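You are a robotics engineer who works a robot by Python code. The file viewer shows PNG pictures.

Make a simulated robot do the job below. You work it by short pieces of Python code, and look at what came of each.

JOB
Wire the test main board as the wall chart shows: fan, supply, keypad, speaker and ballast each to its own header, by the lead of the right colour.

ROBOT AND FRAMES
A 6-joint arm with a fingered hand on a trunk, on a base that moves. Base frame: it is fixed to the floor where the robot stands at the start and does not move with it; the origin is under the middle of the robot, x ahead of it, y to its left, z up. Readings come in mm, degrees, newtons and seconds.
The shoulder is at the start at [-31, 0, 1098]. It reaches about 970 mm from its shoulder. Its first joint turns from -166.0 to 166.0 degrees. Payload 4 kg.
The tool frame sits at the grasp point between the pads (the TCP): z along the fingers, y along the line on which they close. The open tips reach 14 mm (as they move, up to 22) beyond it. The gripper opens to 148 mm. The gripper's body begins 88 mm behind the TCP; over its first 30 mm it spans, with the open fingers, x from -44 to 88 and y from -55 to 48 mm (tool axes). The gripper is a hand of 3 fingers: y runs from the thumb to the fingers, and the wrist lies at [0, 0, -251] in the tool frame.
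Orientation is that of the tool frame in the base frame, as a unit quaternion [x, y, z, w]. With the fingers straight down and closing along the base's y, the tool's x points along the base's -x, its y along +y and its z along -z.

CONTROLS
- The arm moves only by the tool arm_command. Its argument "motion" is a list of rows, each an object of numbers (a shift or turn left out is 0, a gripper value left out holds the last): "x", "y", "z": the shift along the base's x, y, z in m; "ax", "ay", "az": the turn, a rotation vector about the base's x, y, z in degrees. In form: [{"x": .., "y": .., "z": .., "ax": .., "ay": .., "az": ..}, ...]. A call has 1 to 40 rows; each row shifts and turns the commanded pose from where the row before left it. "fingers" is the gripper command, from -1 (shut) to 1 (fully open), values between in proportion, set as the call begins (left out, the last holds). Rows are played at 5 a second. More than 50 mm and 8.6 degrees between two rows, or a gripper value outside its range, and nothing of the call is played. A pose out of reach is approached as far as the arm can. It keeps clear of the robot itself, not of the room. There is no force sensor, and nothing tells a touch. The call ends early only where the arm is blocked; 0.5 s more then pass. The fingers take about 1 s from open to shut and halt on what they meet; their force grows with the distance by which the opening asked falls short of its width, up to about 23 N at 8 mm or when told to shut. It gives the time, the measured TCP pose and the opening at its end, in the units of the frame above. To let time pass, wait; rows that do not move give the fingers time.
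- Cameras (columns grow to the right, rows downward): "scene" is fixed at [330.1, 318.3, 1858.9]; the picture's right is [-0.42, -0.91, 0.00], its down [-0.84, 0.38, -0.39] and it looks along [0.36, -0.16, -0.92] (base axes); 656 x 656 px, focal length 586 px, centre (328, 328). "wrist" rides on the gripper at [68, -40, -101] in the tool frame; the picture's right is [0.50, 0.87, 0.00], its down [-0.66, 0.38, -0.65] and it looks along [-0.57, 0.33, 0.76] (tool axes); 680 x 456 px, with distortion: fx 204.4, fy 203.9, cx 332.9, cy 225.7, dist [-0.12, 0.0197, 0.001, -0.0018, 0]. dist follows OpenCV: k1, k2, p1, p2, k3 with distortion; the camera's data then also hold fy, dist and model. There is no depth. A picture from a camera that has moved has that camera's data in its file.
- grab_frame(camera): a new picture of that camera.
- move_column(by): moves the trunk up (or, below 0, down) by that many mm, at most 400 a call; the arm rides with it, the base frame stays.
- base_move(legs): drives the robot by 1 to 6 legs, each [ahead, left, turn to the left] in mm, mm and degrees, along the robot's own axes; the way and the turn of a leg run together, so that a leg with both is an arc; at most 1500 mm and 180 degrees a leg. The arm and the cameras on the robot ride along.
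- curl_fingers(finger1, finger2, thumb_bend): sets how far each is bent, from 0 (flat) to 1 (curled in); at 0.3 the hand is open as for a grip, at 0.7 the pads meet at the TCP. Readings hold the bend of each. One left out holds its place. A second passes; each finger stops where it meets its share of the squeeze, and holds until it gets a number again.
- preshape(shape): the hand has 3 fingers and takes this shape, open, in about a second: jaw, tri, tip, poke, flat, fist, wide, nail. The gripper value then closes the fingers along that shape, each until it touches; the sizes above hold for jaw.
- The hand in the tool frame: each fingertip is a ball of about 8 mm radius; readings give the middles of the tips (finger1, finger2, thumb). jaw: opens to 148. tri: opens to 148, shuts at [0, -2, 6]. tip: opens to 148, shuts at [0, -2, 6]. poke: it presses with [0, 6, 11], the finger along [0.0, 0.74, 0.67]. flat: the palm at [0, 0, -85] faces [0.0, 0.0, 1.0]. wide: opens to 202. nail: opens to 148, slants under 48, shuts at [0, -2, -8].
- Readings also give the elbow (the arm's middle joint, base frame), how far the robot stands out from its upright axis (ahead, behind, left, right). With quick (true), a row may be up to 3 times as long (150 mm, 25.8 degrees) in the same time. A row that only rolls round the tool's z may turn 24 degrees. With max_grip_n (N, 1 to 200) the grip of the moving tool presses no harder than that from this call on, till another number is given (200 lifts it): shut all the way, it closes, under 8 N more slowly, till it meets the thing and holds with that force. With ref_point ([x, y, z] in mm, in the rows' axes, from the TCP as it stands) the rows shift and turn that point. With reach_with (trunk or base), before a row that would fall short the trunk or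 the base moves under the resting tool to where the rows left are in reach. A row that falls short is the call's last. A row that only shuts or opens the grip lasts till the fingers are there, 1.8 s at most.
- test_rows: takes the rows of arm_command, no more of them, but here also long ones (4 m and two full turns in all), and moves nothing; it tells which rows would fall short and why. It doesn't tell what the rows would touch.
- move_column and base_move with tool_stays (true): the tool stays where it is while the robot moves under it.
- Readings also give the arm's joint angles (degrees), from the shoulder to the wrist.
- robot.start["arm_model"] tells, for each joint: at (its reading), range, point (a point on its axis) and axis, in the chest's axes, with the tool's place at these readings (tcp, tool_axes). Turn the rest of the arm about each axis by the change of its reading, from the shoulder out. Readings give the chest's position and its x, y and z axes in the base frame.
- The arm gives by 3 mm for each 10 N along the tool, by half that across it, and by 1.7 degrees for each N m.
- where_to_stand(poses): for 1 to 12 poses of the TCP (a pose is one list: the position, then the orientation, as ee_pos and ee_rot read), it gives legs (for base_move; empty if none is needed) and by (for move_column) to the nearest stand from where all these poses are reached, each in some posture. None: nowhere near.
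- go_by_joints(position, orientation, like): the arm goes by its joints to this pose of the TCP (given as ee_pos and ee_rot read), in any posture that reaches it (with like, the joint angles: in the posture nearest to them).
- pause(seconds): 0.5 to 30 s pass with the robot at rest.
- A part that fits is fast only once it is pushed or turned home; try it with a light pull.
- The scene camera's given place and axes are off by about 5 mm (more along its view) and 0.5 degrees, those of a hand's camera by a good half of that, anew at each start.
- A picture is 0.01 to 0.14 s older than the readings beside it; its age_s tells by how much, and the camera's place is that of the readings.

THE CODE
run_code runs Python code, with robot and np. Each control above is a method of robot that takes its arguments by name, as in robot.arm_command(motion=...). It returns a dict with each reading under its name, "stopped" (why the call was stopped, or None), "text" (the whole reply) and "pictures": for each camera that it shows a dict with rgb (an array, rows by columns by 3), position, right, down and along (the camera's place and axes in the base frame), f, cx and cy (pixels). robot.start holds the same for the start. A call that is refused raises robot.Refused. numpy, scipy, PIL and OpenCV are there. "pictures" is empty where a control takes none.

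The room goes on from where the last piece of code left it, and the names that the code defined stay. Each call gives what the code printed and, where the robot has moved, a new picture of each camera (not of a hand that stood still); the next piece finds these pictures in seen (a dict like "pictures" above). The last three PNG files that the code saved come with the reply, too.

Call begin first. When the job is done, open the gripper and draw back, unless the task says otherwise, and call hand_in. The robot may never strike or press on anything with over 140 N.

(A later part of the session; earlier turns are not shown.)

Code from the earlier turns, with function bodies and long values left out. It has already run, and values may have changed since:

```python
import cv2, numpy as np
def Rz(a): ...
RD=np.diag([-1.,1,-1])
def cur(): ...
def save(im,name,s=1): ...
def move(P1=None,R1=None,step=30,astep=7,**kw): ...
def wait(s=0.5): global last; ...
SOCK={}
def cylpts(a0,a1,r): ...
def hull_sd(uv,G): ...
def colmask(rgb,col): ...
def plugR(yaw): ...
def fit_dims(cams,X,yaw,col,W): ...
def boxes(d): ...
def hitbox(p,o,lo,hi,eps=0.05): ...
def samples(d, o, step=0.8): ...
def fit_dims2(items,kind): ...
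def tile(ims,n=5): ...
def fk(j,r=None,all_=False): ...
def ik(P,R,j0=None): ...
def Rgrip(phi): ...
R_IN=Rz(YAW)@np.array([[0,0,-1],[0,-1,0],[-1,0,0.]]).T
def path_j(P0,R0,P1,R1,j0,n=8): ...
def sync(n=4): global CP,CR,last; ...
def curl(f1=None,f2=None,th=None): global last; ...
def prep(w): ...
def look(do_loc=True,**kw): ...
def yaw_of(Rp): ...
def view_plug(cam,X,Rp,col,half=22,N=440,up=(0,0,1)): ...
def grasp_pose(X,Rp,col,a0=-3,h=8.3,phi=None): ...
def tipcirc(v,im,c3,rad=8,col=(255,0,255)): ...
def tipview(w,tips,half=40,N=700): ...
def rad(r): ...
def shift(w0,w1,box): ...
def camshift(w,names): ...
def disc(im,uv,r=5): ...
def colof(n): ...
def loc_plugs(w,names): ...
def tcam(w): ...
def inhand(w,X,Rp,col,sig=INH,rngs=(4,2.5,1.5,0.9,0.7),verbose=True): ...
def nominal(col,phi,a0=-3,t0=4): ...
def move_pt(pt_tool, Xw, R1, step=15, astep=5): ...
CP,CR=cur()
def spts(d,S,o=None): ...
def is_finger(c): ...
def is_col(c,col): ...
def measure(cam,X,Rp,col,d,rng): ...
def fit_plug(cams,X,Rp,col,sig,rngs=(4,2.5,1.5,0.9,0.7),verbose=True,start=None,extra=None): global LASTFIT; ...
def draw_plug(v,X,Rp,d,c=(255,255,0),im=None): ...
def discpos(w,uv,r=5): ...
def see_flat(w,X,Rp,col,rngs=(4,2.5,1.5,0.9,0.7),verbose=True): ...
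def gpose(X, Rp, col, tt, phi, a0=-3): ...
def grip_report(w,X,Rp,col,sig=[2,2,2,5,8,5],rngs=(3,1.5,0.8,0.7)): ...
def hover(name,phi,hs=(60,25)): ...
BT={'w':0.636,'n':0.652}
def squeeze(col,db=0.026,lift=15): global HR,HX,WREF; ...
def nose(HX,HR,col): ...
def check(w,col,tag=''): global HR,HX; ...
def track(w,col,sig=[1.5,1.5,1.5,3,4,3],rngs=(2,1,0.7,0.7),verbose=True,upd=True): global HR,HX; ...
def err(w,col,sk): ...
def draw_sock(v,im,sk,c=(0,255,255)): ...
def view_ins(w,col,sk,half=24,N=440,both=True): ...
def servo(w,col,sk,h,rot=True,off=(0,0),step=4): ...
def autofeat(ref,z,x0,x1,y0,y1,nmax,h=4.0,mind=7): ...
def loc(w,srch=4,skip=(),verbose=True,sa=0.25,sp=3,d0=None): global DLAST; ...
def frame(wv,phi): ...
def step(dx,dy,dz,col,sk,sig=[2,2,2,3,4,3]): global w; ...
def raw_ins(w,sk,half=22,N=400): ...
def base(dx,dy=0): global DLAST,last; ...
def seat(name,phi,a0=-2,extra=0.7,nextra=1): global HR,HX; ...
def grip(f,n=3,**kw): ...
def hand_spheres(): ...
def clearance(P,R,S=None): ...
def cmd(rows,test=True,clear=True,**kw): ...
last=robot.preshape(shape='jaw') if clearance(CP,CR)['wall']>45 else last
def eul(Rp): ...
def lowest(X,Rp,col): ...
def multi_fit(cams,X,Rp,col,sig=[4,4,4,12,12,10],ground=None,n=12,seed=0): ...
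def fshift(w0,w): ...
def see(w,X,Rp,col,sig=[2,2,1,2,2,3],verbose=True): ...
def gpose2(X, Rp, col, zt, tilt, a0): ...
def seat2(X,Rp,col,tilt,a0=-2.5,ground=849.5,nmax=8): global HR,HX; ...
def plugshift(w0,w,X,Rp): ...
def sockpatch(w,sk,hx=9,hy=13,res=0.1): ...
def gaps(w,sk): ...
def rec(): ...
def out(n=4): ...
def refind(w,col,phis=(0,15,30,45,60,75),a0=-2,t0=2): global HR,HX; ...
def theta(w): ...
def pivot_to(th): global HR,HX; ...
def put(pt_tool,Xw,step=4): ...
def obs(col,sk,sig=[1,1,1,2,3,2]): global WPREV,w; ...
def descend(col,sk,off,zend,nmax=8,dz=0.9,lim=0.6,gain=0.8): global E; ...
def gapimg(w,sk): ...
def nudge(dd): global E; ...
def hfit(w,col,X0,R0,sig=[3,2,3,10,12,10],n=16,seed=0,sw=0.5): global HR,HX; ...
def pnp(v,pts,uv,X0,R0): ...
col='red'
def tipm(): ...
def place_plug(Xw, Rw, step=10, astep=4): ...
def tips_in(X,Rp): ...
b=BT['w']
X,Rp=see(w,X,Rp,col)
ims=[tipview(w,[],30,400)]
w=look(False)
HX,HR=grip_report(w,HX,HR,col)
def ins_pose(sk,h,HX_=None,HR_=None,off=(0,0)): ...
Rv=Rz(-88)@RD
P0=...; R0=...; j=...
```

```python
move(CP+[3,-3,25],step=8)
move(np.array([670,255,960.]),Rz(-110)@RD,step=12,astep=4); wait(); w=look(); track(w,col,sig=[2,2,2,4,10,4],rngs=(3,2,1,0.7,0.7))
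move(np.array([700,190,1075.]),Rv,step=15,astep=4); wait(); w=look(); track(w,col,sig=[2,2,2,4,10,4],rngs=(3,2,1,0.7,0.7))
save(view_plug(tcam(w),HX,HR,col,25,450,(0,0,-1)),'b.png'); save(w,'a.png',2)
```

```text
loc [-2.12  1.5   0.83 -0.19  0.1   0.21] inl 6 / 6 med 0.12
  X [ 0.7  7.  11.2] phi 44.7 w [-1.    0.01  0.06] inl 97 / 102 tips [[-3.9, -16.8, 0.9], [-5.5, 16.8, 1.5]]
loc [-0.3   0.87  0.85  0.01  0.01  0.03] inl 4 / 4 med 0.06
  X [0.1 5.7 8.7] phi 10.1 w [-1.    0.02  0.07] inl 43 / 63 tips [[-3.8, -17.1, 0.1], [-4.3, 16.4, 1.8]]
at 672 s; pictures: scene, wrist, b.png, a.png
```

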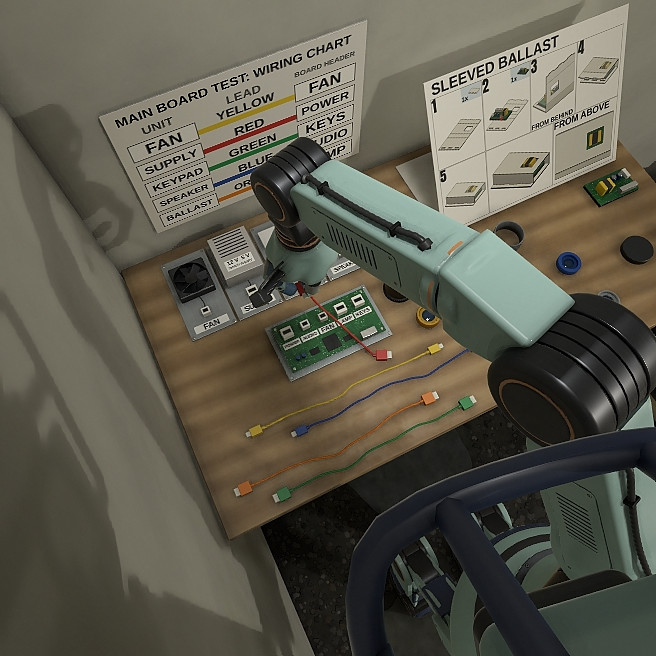

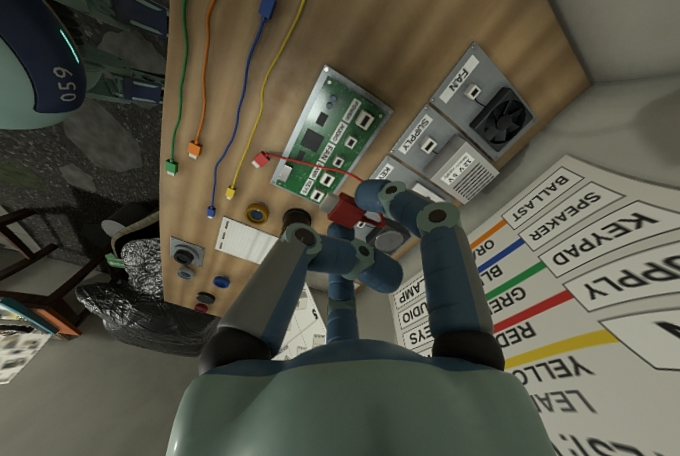

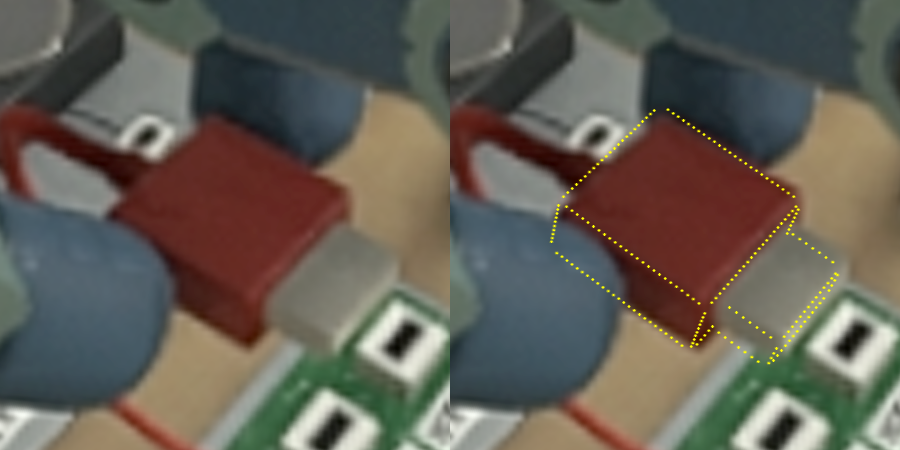

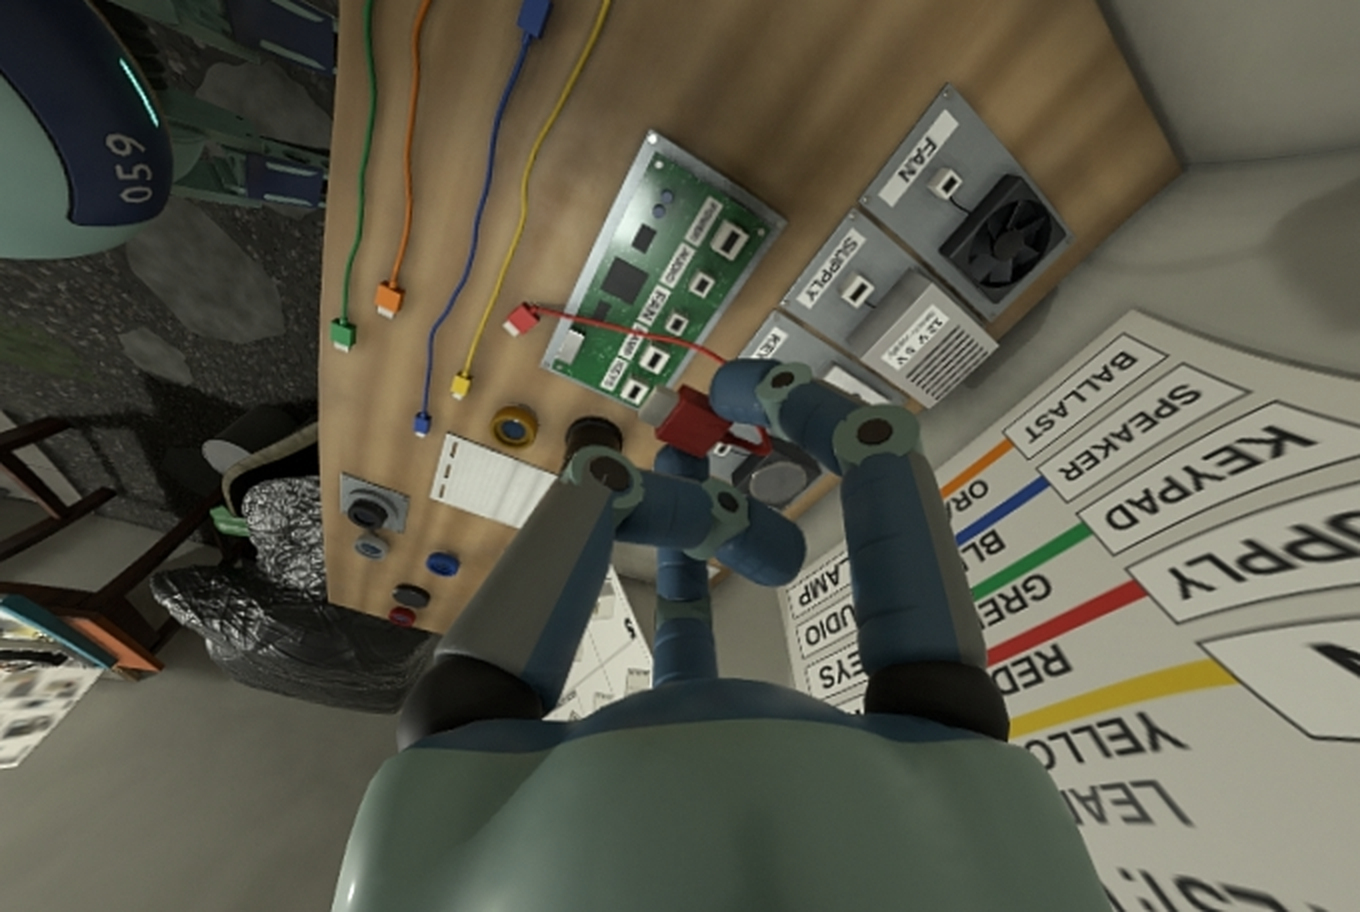

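```python
move(np.array([640,290,1000.]),Rv,step=15); move(np.array([640,300,900.]),Rv,step=15); wait(); w=look(); refind(w,col,phis=(-15,0,15,30),a0=-4,t0=1)
ims=[tipview(w,[],30,400)]
for bb in (0.69,0.71):
    curl(bb,bb); wait(1); print(last['bend'],last['fingertips'][:2],last['gripper_width']); w=look(False); HX,HR=grip_report(w,HX,HR,col); ims.append(tipview(w,[],30,400))
save(tile(ims,3),'a.png'); save(view_plug(tcam(w),HX,HR,col,25,450,(0,0,-1)),'b.png')
```

```text
loc [ 0.28  1.58 -0.72 -0.01  0.01  0.06] inl 3 / 3 med 0.07
  X [1.6 4.1 6.5] phi -18.9 w [-1.   -0.01  0.03] inl 72 / 88 tips [[-4.8, -15.7, 0.8], [-6.4, 16.3, 2.1]]
[0.64, 0.64, 1.0] [[16.1, 7.9, 6.6], [-16.6, 8.6, 7.8]] 37.6
X [1.5 3.  6.7] phi -17.9 w [-1.   -0.01  0.05] inl 77 / 91 tips in plug [[-4.6, -14.7, 0.9], [-5.6, 18.0, 1.6]]
[0.64, 0.64, 1.0] [[16.2, 9.3, 8.0], [-16.6, 8.6, 7.8]] 37.7
X [1.9 2.9 7.4] phi -17.5 w [-1.   -0.04  0.06] inl 80 / 93 tips in plug [[-6.0, -14.5, 0.4], [-5.9, 18.2, 2.5]]
at 681 s; pictures: scene, wrist, a.png, b.png
```

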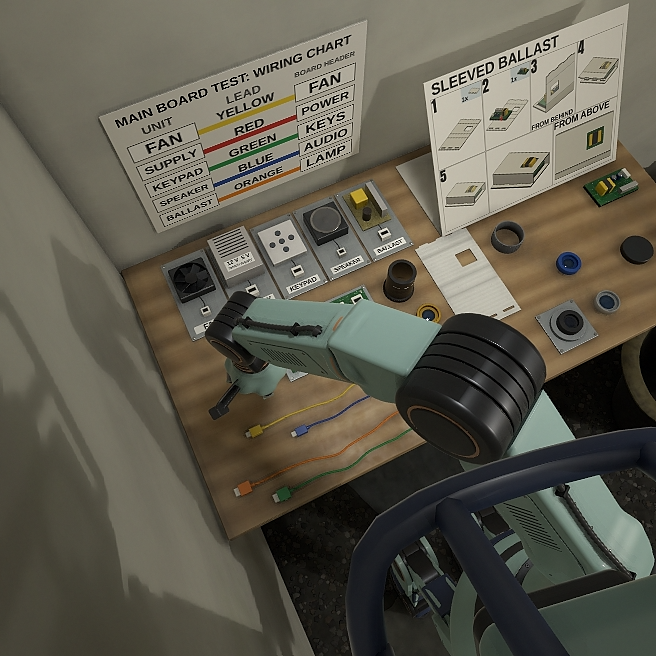

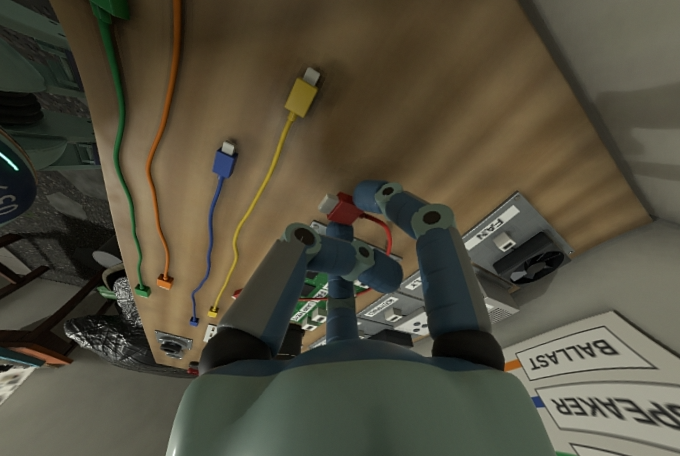

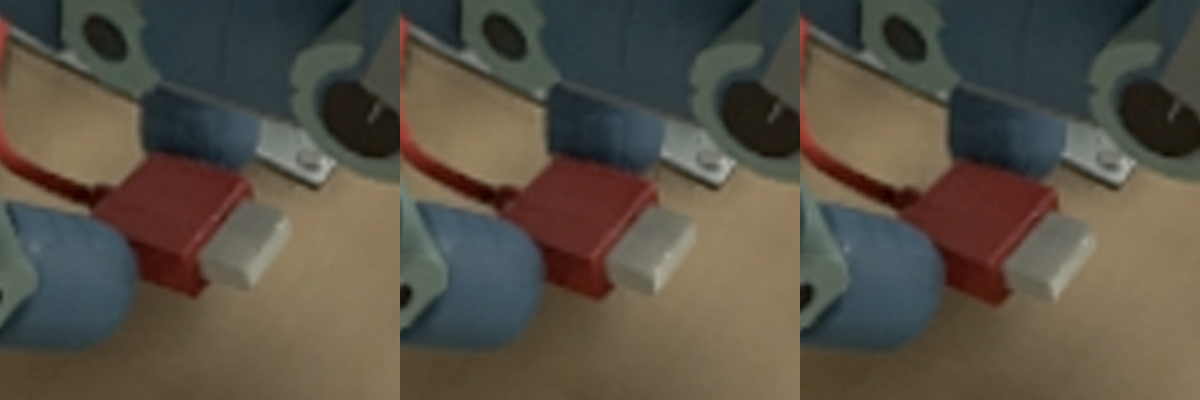

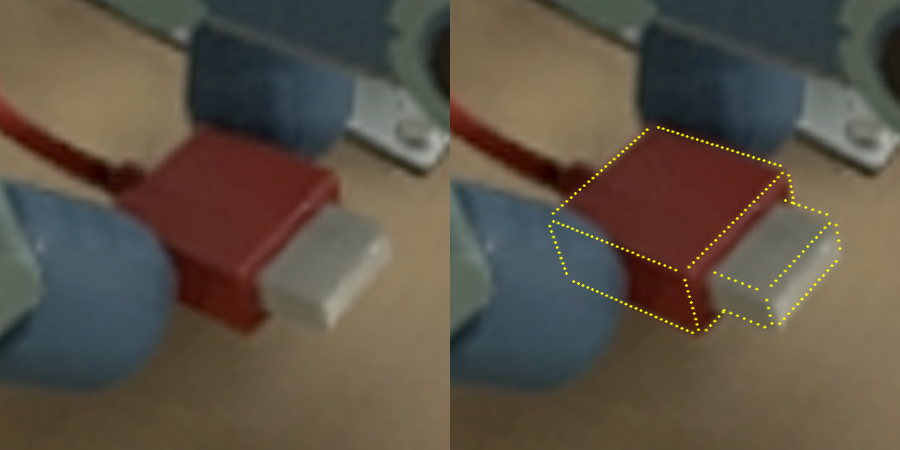

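```python
m=tipm()
move_pt(m,np.array([655,330,885.]),Rz(-160)@RD,step=10,astep=4)
move_pt(m,np.array([652,345,866.]),CR,step=5); wait(); w=look(False); refind(w,col,phis=(-15,0,15),a0=-5,t0=1)
move_pt(m,np.array([652,345,859.3]),CR,step=2); wait(); curl(0.63,0.63); curl(0.6,0.6); wait()
move(CP+[0,0,45],step=8); wait(); w=look()
X,Rp=multi_fit(w['cam'],np.array([651,349,855.]),Rz(110),col,sig=[5,5,2,6,10,10],ground=850.4,n=12)
save(view_plug(w['cam'],X,Rp,'red'),'a.png')
TH=[]
curl(0.6,0.6,0.8)
for bt in (0.75,0.72,0.70,0.68,0.66,0.63,0.6,0.55,0.5):
    curl(0.6,0.6,bt); T=[np.array(wait(0.5)['fingertips']) for i in range(2)]; TH.append((bt,np.mean(T,0))); print(bt,last['bend'],np.mean(T,0).round(1).tolist())
```

```text
X [-0.3  4.8 11.4] phi -4.9 w [-1.   -0.    0.05] inl 53 / 73 tips [[-2.6, -16.2, 2.6], [-3.5, 16.1, 4.8]]
loc [-0.94  3.46  0.41 -0.04 -0.04  0.04] inl 5 / 5 med 0.15
multi [649.1 349.9 856.8] [137.4   7.8  -1.3] (119, 131) lowest 850.5
0.75 [0.6, 0.6, 0.77] [[23.7, 12.9, 6.2], [-23.3, 13.0, 6.1], [-0.2, 5.6, -8.6]]
0.72 [0.6, 0.6, 0.73] [[23.7, 12.9, 6.2], [-23.3, 13.0, 6.1], [-0.2, 2.0, -6.6]]
0.7 [0.6, 0.6, 0.71] [[23.7, 12.9, 6.2], [-23.3, 13.0, 6.1], [-0.0, -2.0, -0.5]]
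0.68 [0.6, 0.6, 0.68] [[23.7, 12.9, 6.2], [-23.3, 13.0, 6.1], [-0.8, -11.5, 6.4]]
0.66 [0.6, 0.6, 0.66] [[23.7, 12.9, 6.2], [-23.3, 13.0, 6.1], [-0.8, -14.6, 5.9]]
0.63 [0.6, 0.6, 0.63] [[23.7, 12.9, 6.2], [-23.3, 13.0, 6.1], [-0.2, -21.0, 5.6]]
0.6 [0.6, 0.6, 0.6] [[23.7, 12.9, 6.2], [-23.3, 13.0, 6.1], [0.1, -25.8, 5.8]]
0.55 [0.6, 0.6, 0.55] [[23.7, 12.9, 6.2], [-23.3, 13.0, 6.1], [-0.5, -35.6, 7.1]]
0.5 [0.6, 0.6, 0.5] [[23.7, 12.9, 6.2], [-23.3, 13.0, 6.1], [0.2, -45.1, 6.2]]
at 713 s; pictures: scene, wrist, a.png
```

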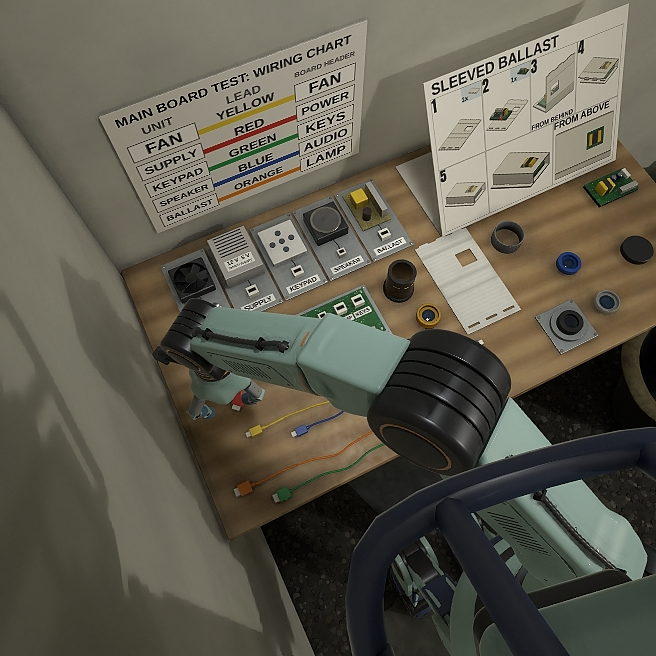

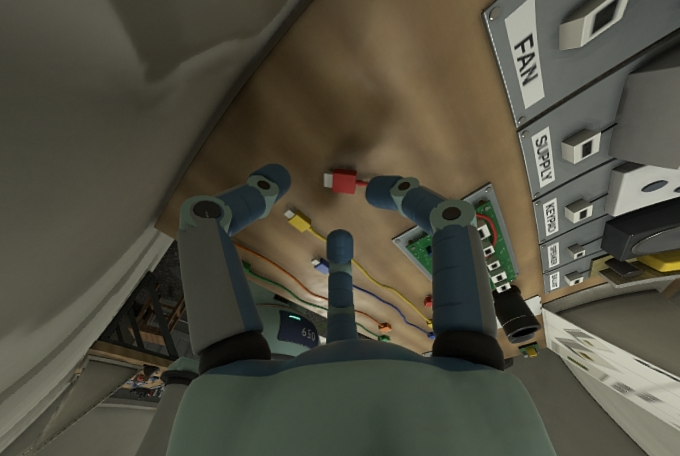

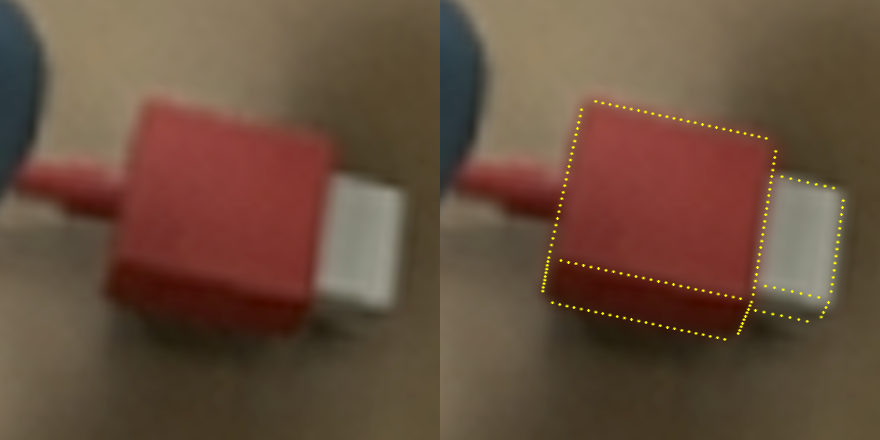

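```python
X=X-w['d'][:3]
curl(0.6,0.6,0.6)
P1,R1=gpose2(X,Rp,col,849.5+45,25,-5); move(CP+[12,-12,0],step=10)
move(*gpose2(X,Rp,col,849.5+30,42,-5),step=10,astep=4); wait(); w=look(False); X,Rp=see(w,X,Rp,col,sig=[2,2,2,2,3,3]); print(last['joint angles'])
curl(b-0.022,b-0.022,0.6)
for h in (16,12,10.4):
    move(*gpose2(X,Rp,col,849.5+h,42,-5),step=4); wait(); w=look(False); X,Rp=see(w,X,Rp,col); print(tips_in(X,Rp),last['bend'])
save(np.hstack([tipview(w,[],35,440),view_plug(w['cam'],X,Rp,'red')]),'a.png')
```

```text
see [649.6 347.5 856.4] [137.6  10.6  -1.5] 93 102
[-18.4, 50.4, 0.0, 68.9, 34.3, 77.2, 46.5]
  see [649.9 347.3 856.6] [137.6  11.2  -1. ] 121 130
[[-7.9, -20.9, 6.3], [-6.7, 21.2, 6.6]] [0.61, 0.61, 0.6]
  see [649.5 347.8 856.8] [137.7  11.6  -0.9] 123 133
[[-8.0, -20.8, 1.9], [-6.8, 21.3, 2.2]] [0.61, 0.61, 0.6]
  see [650.1 347.3 856.9] [137.7  11.9  -1.2] 126 140
[[-6.3, -20.8, 0.5], [-5.1, 21.3, 0.9]] [0.61, 0.61, 0.6]
at 724 s; pictures: scene, wrist, a.png
```

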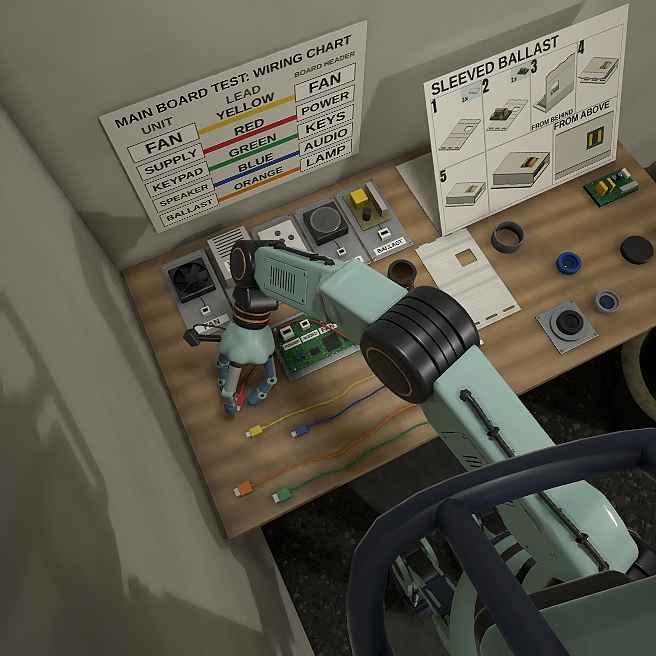

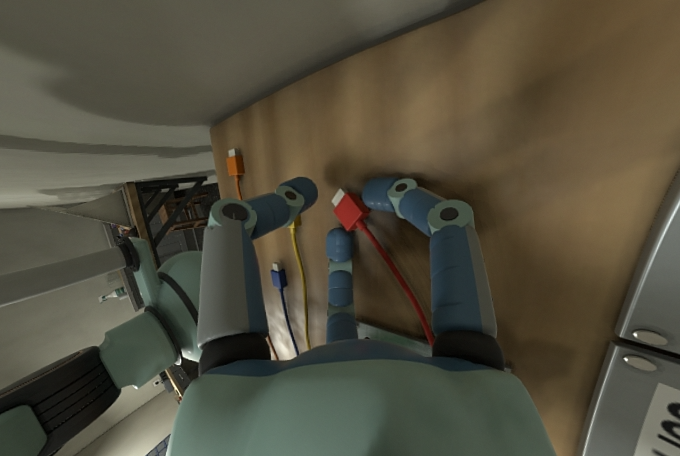

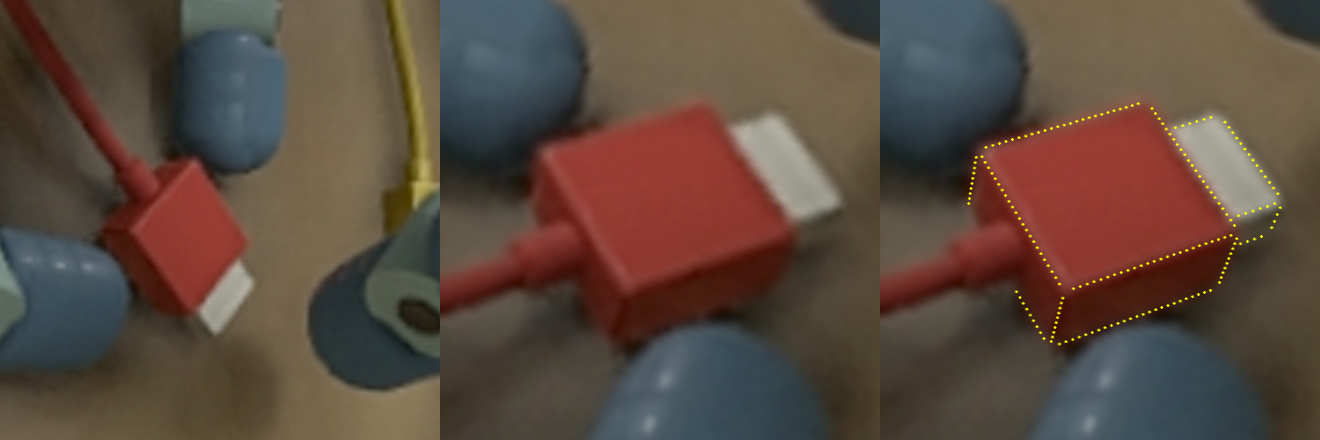

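```python
curl(b-0.008,b-0.008,0.6); move(CP+[0,0,-1.4]); wait(); w=look(False); X,Rp=see(w,X,Rp,col); print(tips_in(X,Rp),last['bend'])
HX,HR=CR.T@(X-CP),CR.T@Rp; ims=[tipview(w,[],30,400)]
def rep():
    global w,HX,HR
    w=look(False); print(last['bend'],last['fingertips']); HX,HR=grip_report(w,HX,HR,col); ims.append(tipview(w,[],30,400))
curl(b+0.04,b+0.04,0.6); wait(0.5); rep()
move(CP+[0,0,4],step=2); wait(0.5); rep()
curl(th=0.67); wait(0.5); rep()
curl(th=0.70); wait(0.5); rep()
curl(th=0.715); wait(0.5); rep()
save(tile(ims,3),'a.png')
```

```text
see [649.9 347.5 856.4] [137.9  11.6  -1. ] 124 136
[[-5.1, -18.7, -0.1], [-4.1, 19.4, 1.5]] [0.63, 0.62, 0.6]
[0.63, 0.64, 0.6] [[18.0, 9.5, 5.7], [-16.8, 9.3, 6.0], [-0.2, -25.9, 6.3]]
X [0.3 8.2 9.9] phi 53.8 w [-1.    0.02  0.  ] inl 117 / 124 tips in plug [[-4.3, -17.7, 1.1], [-3.6, 17.1, 1.7]]
[0.62, 0.63, 0.6] [[18.4, 11.0, 7.0], [-17.5, 11.1, 5.5], [-0.2, -25.9, 6.3]]
X [ 0.  10.2 12.1] phi 55.1 w [-1.    0.06 -0.02] inl 122 / 129 tips in plug [[-5.5, -18.2, 1.6], [-5.1, 17.7, 3.6]]
[0.62, 0.63, 0.66] [[18.4, 11.0, 7.0], [-17.5, 11.1, 5.5], [0.2, -13.5, 6.2]]
X [-0.2 10.4 12.5] phi 54.7 w [-1.    0.05 -0.02] inl 117 / 125 tips in plug [[-5.7, -18.5, 2.0], [-5.3, 17.4, 4.1]]
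[0.62, 0.63, 0.7] [[18.4, 11.0, 7.0], [-17.5, 11.1, 5.5], [0.6, -7.6, 5.3]]
X [-0.5 10.6 12.9] phi 54.8 w [-1.    0.05 -0.02] inl 87 / 97 tips in plug [[-5.9, -18.8, 2.5], [-5.5, 17.1, 4.5]]
[0.62, 0.63, 0.71] [[18.4, 11.0, 7.0], [-17.5, 11.1, 5.5], [0.2, -5.5, 5.4]]
X [-0.8 10.7 13.1] phi 54.1 w [-1.    0.05 -0.03] inl 79 / 92 tips in plug [[-6.1, -19.0, 2.9], [-5.6, 16.9, 4.5]]
at 734 s; pictures: scene, wrist, a.png
```

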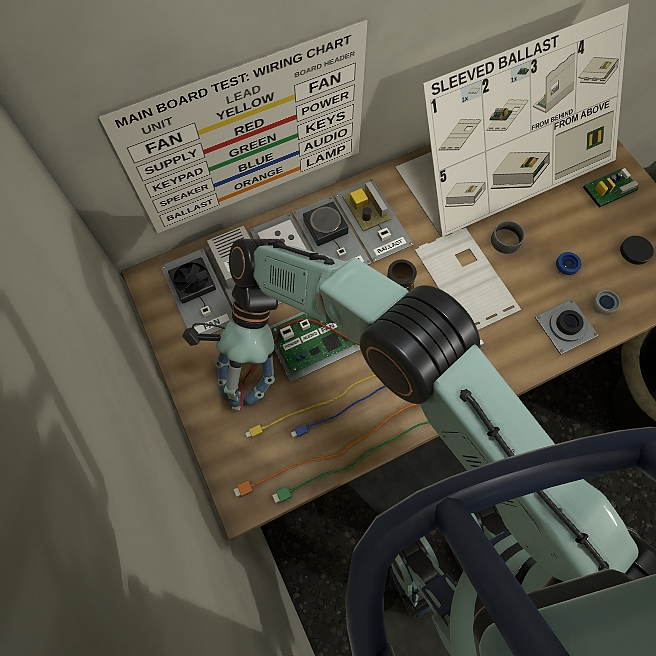

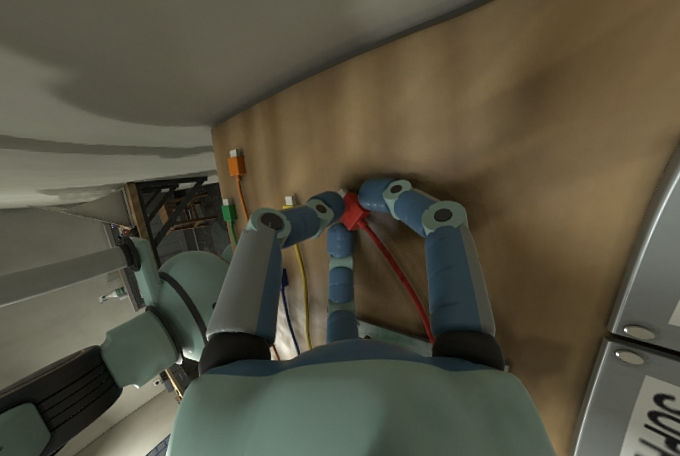

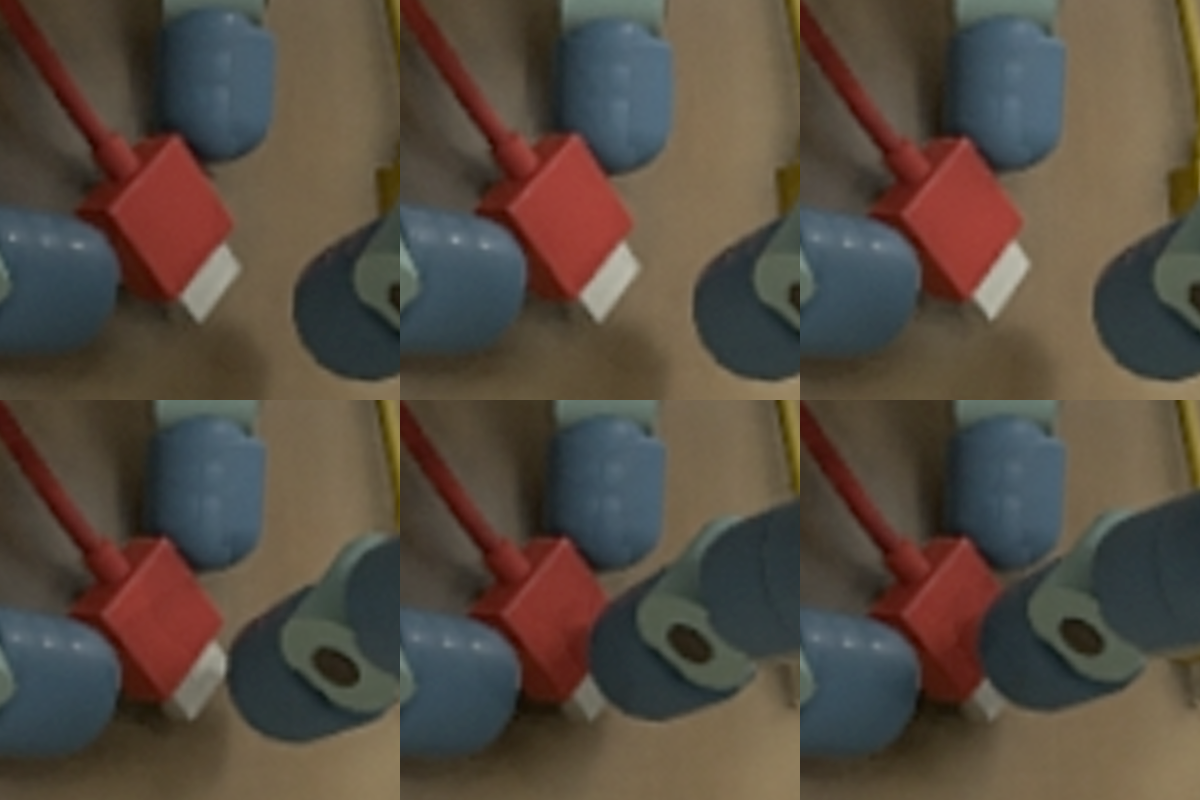

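```python
curl(th=0.6); move(CP+[0,0,-2.5]); curl(b-0.022,b-0.022,0.6)
r=cmd([{'x':0}],test=False,max_grip_n=200); print(r['text'])
wait(); w=look(False); X,Rp=multi_fit(w['cam'],CP+CR@HX,CR@HR,col,sig=[2,2,2,4,8,4],ground=850,n=6); print(tips_in(X,Rp))
curl(b-0.008,b-0.008,0.6)
P1,R1=gpose2(X,Rp,col,849.5+9.6,42,-5); move(P1,R1); wait(); w=look(False); X,Rp=see(w,X,Rp,col); print(tips_in(X,Rp),last['bend'])
HX,HR=CR.T@(X-CP),CR.T@Rp; ims=[tipview(w,[],30,400)]
curl(b+0.04,b+0.04,0.6); print(last['text']); wait(0.5); rep()
save(tile(ims,2),'a.png')
```

```text
t: 737.3
ee_pos: [650.3, 346.5, 871.6]
ee_rot: [0.854, 0.379, -0.144, -0.326]
gripper_width: 28.8
shape: fingers
bend: [0.61, 0.6, 0.6]
fingertips: [[20.9, 11.4, 5.1], [-23.5, 12.9, 4.8], [0.6, -26.3, 5.3]]
joint angles: [-18.6, 52.4, 0.0, 68.1, 34.2, 76.4, 45.6]
elbow: [500.4, 129.0, 1245.6]
joints allow a turn about the tool's z of: [120.0, -210.0]
trunk travel left (down, up): [-249.0, 68.0]
robot x, y, heading: [203.7, 25.4, 0.5]
stands out: [630.0, 293.0, 361.0, 260.0]
chest position: [141.3, 24.3, 1101.7]
chest axes: [[0.9878, 0.0096, -0.1551], [-0.0097, 1.0, 0.0], [0.1551, 0.0015, 0.9879]]
multi [651.2 347.8 856.5] [140.4  12.6  -0.8] (125, 137) lowest 849.5
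[[-6.9, -20.6, 0.9], [-3.4, 19.9, 2.4]]
  see [650.6 347.5 856.3] [139.9  12.2  -0.6] 128 140
[[-6.5, -20.7, -0.4], [-5.9, 18.0, 1.6]] [0.62, 0.62, 0.6]
t: 741.3
ee_pos: [653.0, 346.5, 870.4]
ee_rot: [0.845, 0.397, -0.151, -0.323]
gripper_width: 22.8
shape: fingers
bend: [0.65, 0.64, 0.6]
fingertips: [[13.0, 9.3, 7.8], [-16.6, 9.4, 7.6], [0.6, -26.3, 5.3]]
joint angles: [-18.8, 53.7, 0.0, 65.3, 33.0, 78.6, 45.0]
elbow: [501.5, 132.3, 1239.6]
trunk travel left (down, up): [-249.0, 68.0]
robot x, y, heading: [203.7, 25.4, 0.5]
stands out: [636.0, 294.0, 365.0, 260.0]
chest position: [141.2, 24.4, 1101.7]
chest axes: [[0.9879, 0.0097, -0.155], [-0.0098, 1.0, 0.0], [0.155, 0.0015, 0.9879]]
[0.65, 0.64, 0.6] [[13.0, 9.3, 7.8], [-16.6, 9.4, 7.6], [0.6, -26.3, 5.3]]
X [-2.   7.4 13.6] phi 52.9 w [-1.    0.04 -0.01] inl 87 / 101 tips in plug [[-6.3, -14.9, 1.6], [-5.6, 14.7, 2.4]]
at 742 s; pictures: scene, wrist, a.png
```

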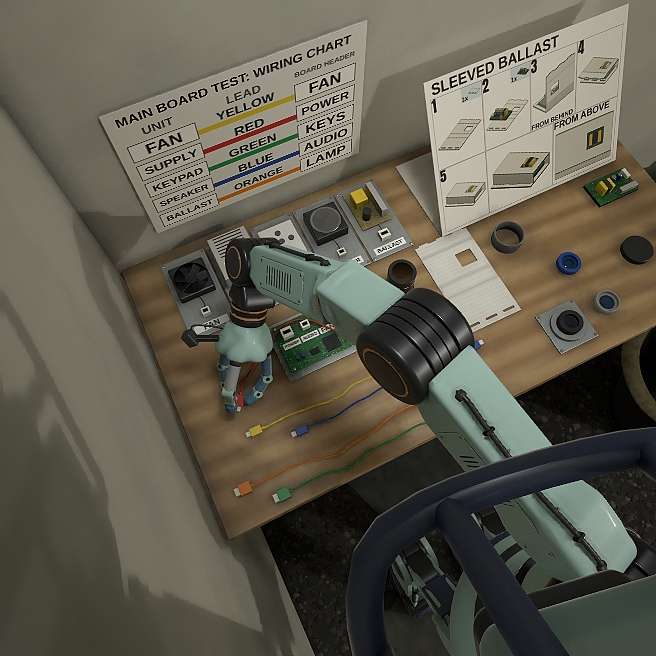

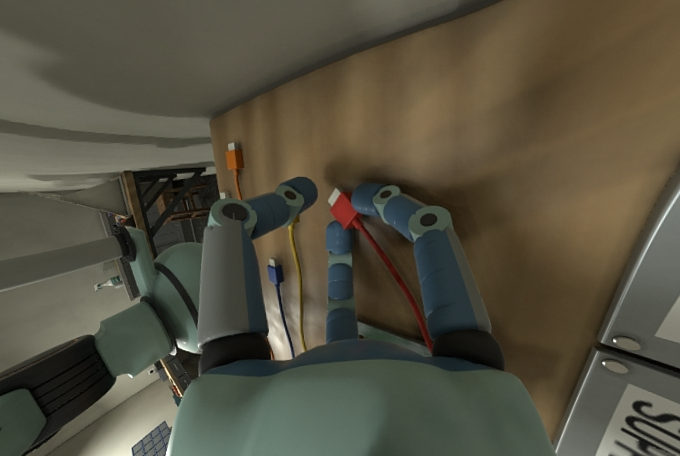

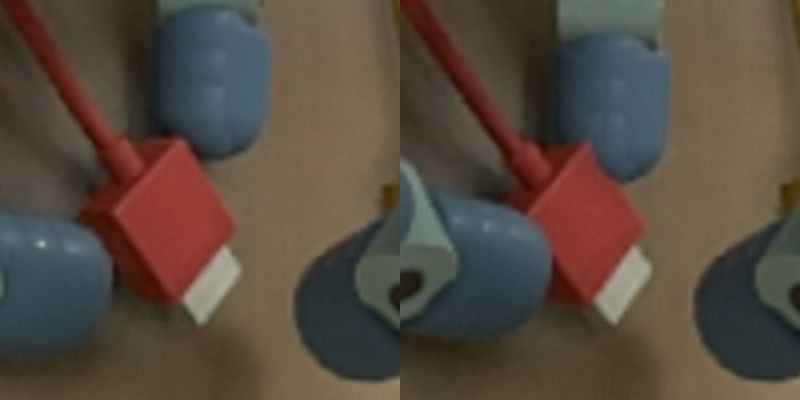

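```python
ims=[]
move(CP+[0,0,10],step=4); wait(0.5); rep()
move(CP+[10,-10,40],step=8); wait(0.5); rep()
move(np.array([680,285,935.]),Rz(-105)@RD,step=12,astep=4); wait(0.5); rep()
P1,R1=ins_pose('POWER',45,off=(-15,15)); move(P1,R1,step=10,astep=4); wait(0.5); rep(); print(last['joint angles'])
save(tile(ims,4),'a.png'); w=look(); save(w,'b.png',2)
```

```text
[0.65, 0.63, 0.6] [[12.8, 10.0, 8.0], [-16.8, 11.2, 7.7], [0.6, -26.3, 5.3]]
X [-3.   9.6 14.6] phi 54.3 w [-1.    0.09  0.01] inl 94 / 103 tips in plug [[-6.4, -15.8, 2.4], [-6.0, 13.8, 3.7]]
[0.65, 0.63, 0.6] [[12.8, 10.0, 8.0], [-16.8, 11.2, 7.7], [0.6, -26.3, 5.3]]
X [-3.2  9.7 15. ] phi 53.8 w [-1.    0.09  0.  ] inl 92 / 101 tips in plug [[-6.6, -15.9, 2.8], [-6.1, 13.7, 4.0]]
[0.65, 0.63, 0.6] [[12.8, 10.0, 8.0], [-16.8, 11.2, 7.7], [0.6, -26.3, 5.3]]
X [-3.4  9.6 15. ] phi 53.1 w [-1.    0.09  0.02] inl 83 / 97 tips in plug [[-6.4, -16.2, 2.5], [-6.2, 13.4, 4.3]]
[0.65, 0.63, 0.6] [[12.8, 10.0, 8.0], [-16.8, 11.2, 7.7], [0.6, -26.3, 5.3]]
X [-3.9  9.7 15.8] phi 55.8 w [-0.99  0.1   0.03] inl 70 / 84 tips in plug [[-7.1, -16.8, 2.5], [-7.1, 12.7, 4.6]]
[-30.3, 20.0, 0.0, 118.1, -88.9, 21.6, 114.7]
loc [ 0.45  0.69  0.14 -0.38  0.07  0.2 ] inl 19 / 24 med 0.19
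at 752 s; pictures: scene, wrist, a.png, b.png
```

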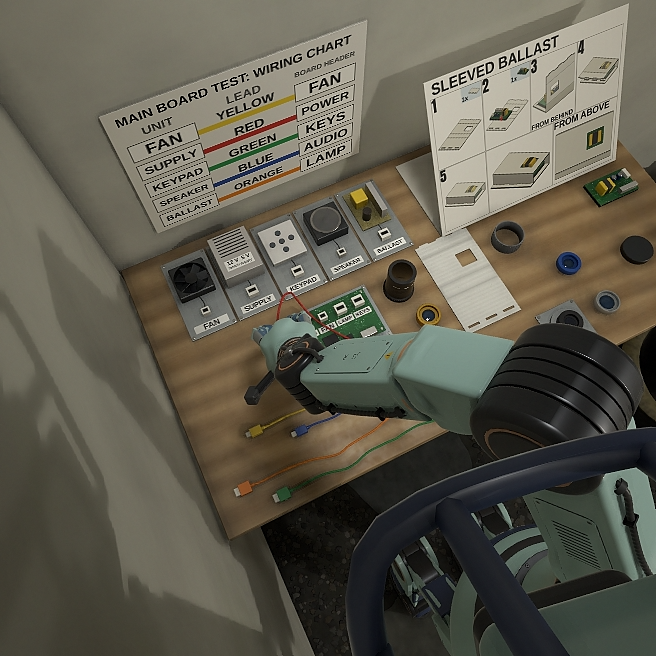

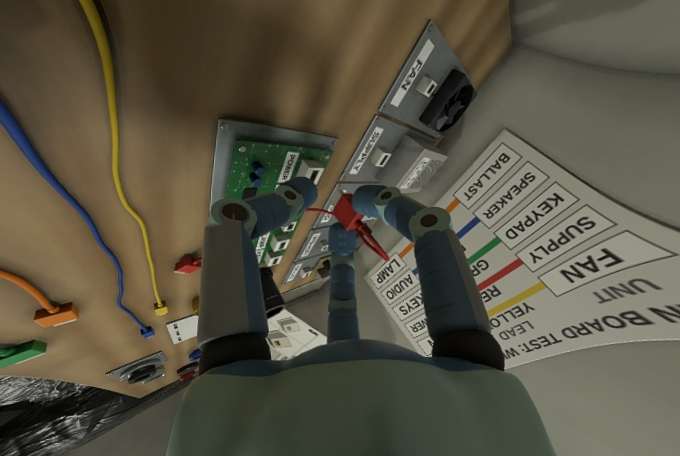

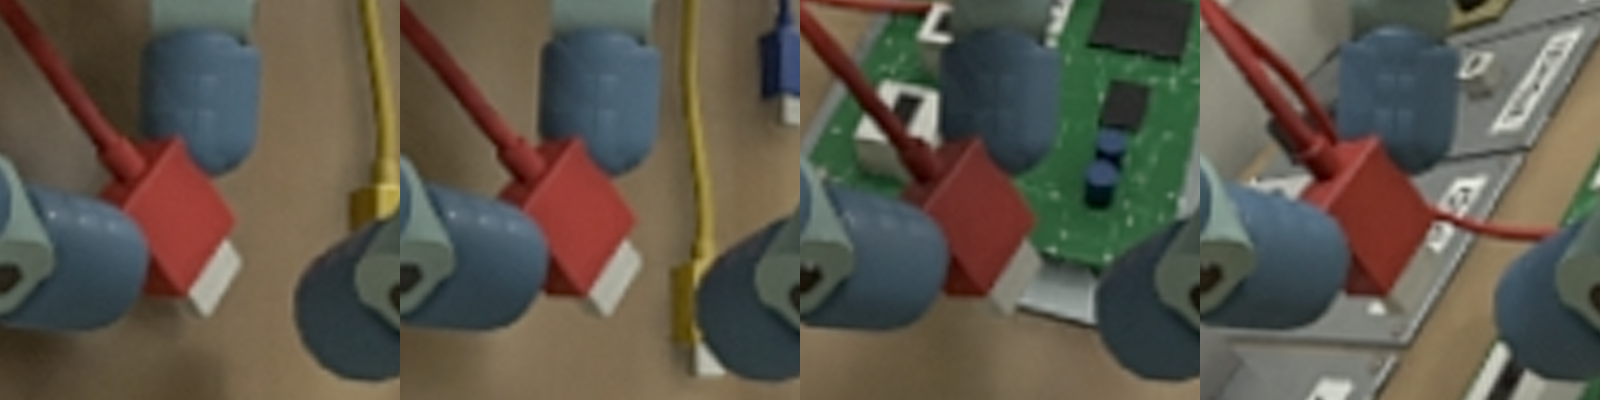

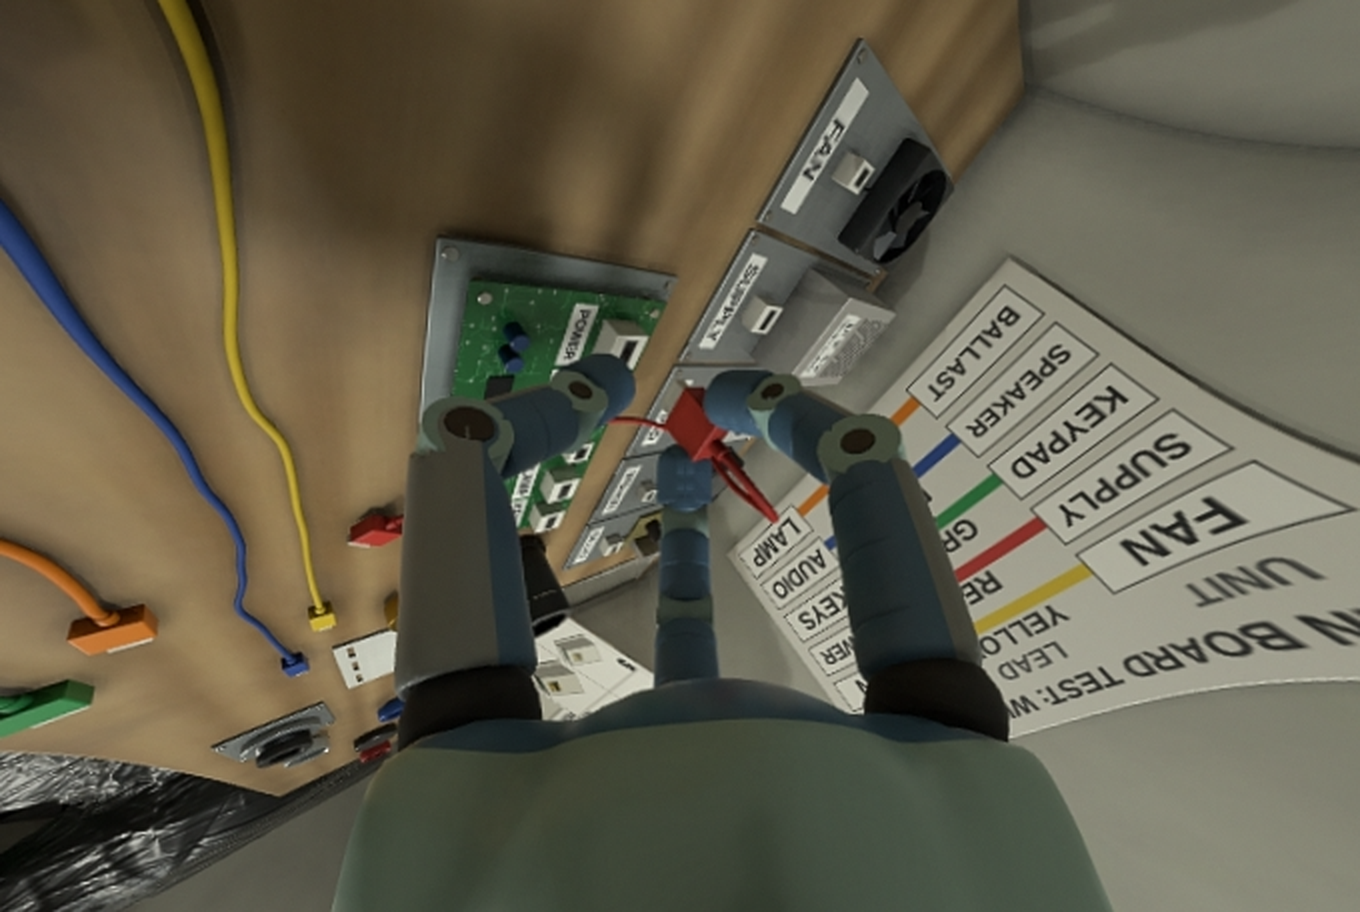

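```python
sk='POWER'; ims=[];raws=[];G=[]
track(w,col,sig=[2,2,2,3,4,3]); servo(w,col,sk,20,step=6)
E,a,tp=obs(col,sk); print(E,a,tp,w['d'],LASTFIT['inl']); rec()
servo(w,col,sk,8); E,a,tp=obs(col,sk); print(E,a,tp,w['d'],LASTFIT['inl']); rec()
servo(w,col,sk,4,off=(-0.6,0.6)); E,a,tp=obs(col,sk); print(E,a,tp,w['d'],LASTFIT['inl'],HX); rec()
out(3)
```

```text
X [-2.6  8.8 13.5] phi 57.3 w [-0.99  0.11  0.03] inl 65 / 79 tips [[-5.7, -15.4, 0.3], [-5.7, 14.2, 2.6]]
[-1.72 -0.4  20.34] [-0.48 -0.41 -0.56] [[ -5.64 -15.21   0.09]
 [ -5.26  14.25   2.1 ]] [-1.05  0.24  0.21 -0.24  0.1   0.28] 81
[ 1.85 -0.13  7.11] [ 0.25 -0.49  0.27] [[ -5.64 -15.13   0.05]
 [ -5.28  14.31   2.25]] [ 0.55  0.02 -0.69 -0.02 -0.01  0.2 ] 72
[-1.54 -0.36  3.91] [-0.61  1.02  0.16] [[ -6.03 -15.13   0.26]
 [ -5.37  14.3    2.6 ]] [-0.22 -0.7  -0.51 -0.07  0.1   0.07] 82 [-2.51  8.77 13.42]
at 757 s; pictures: scene, wrist, a.png
```

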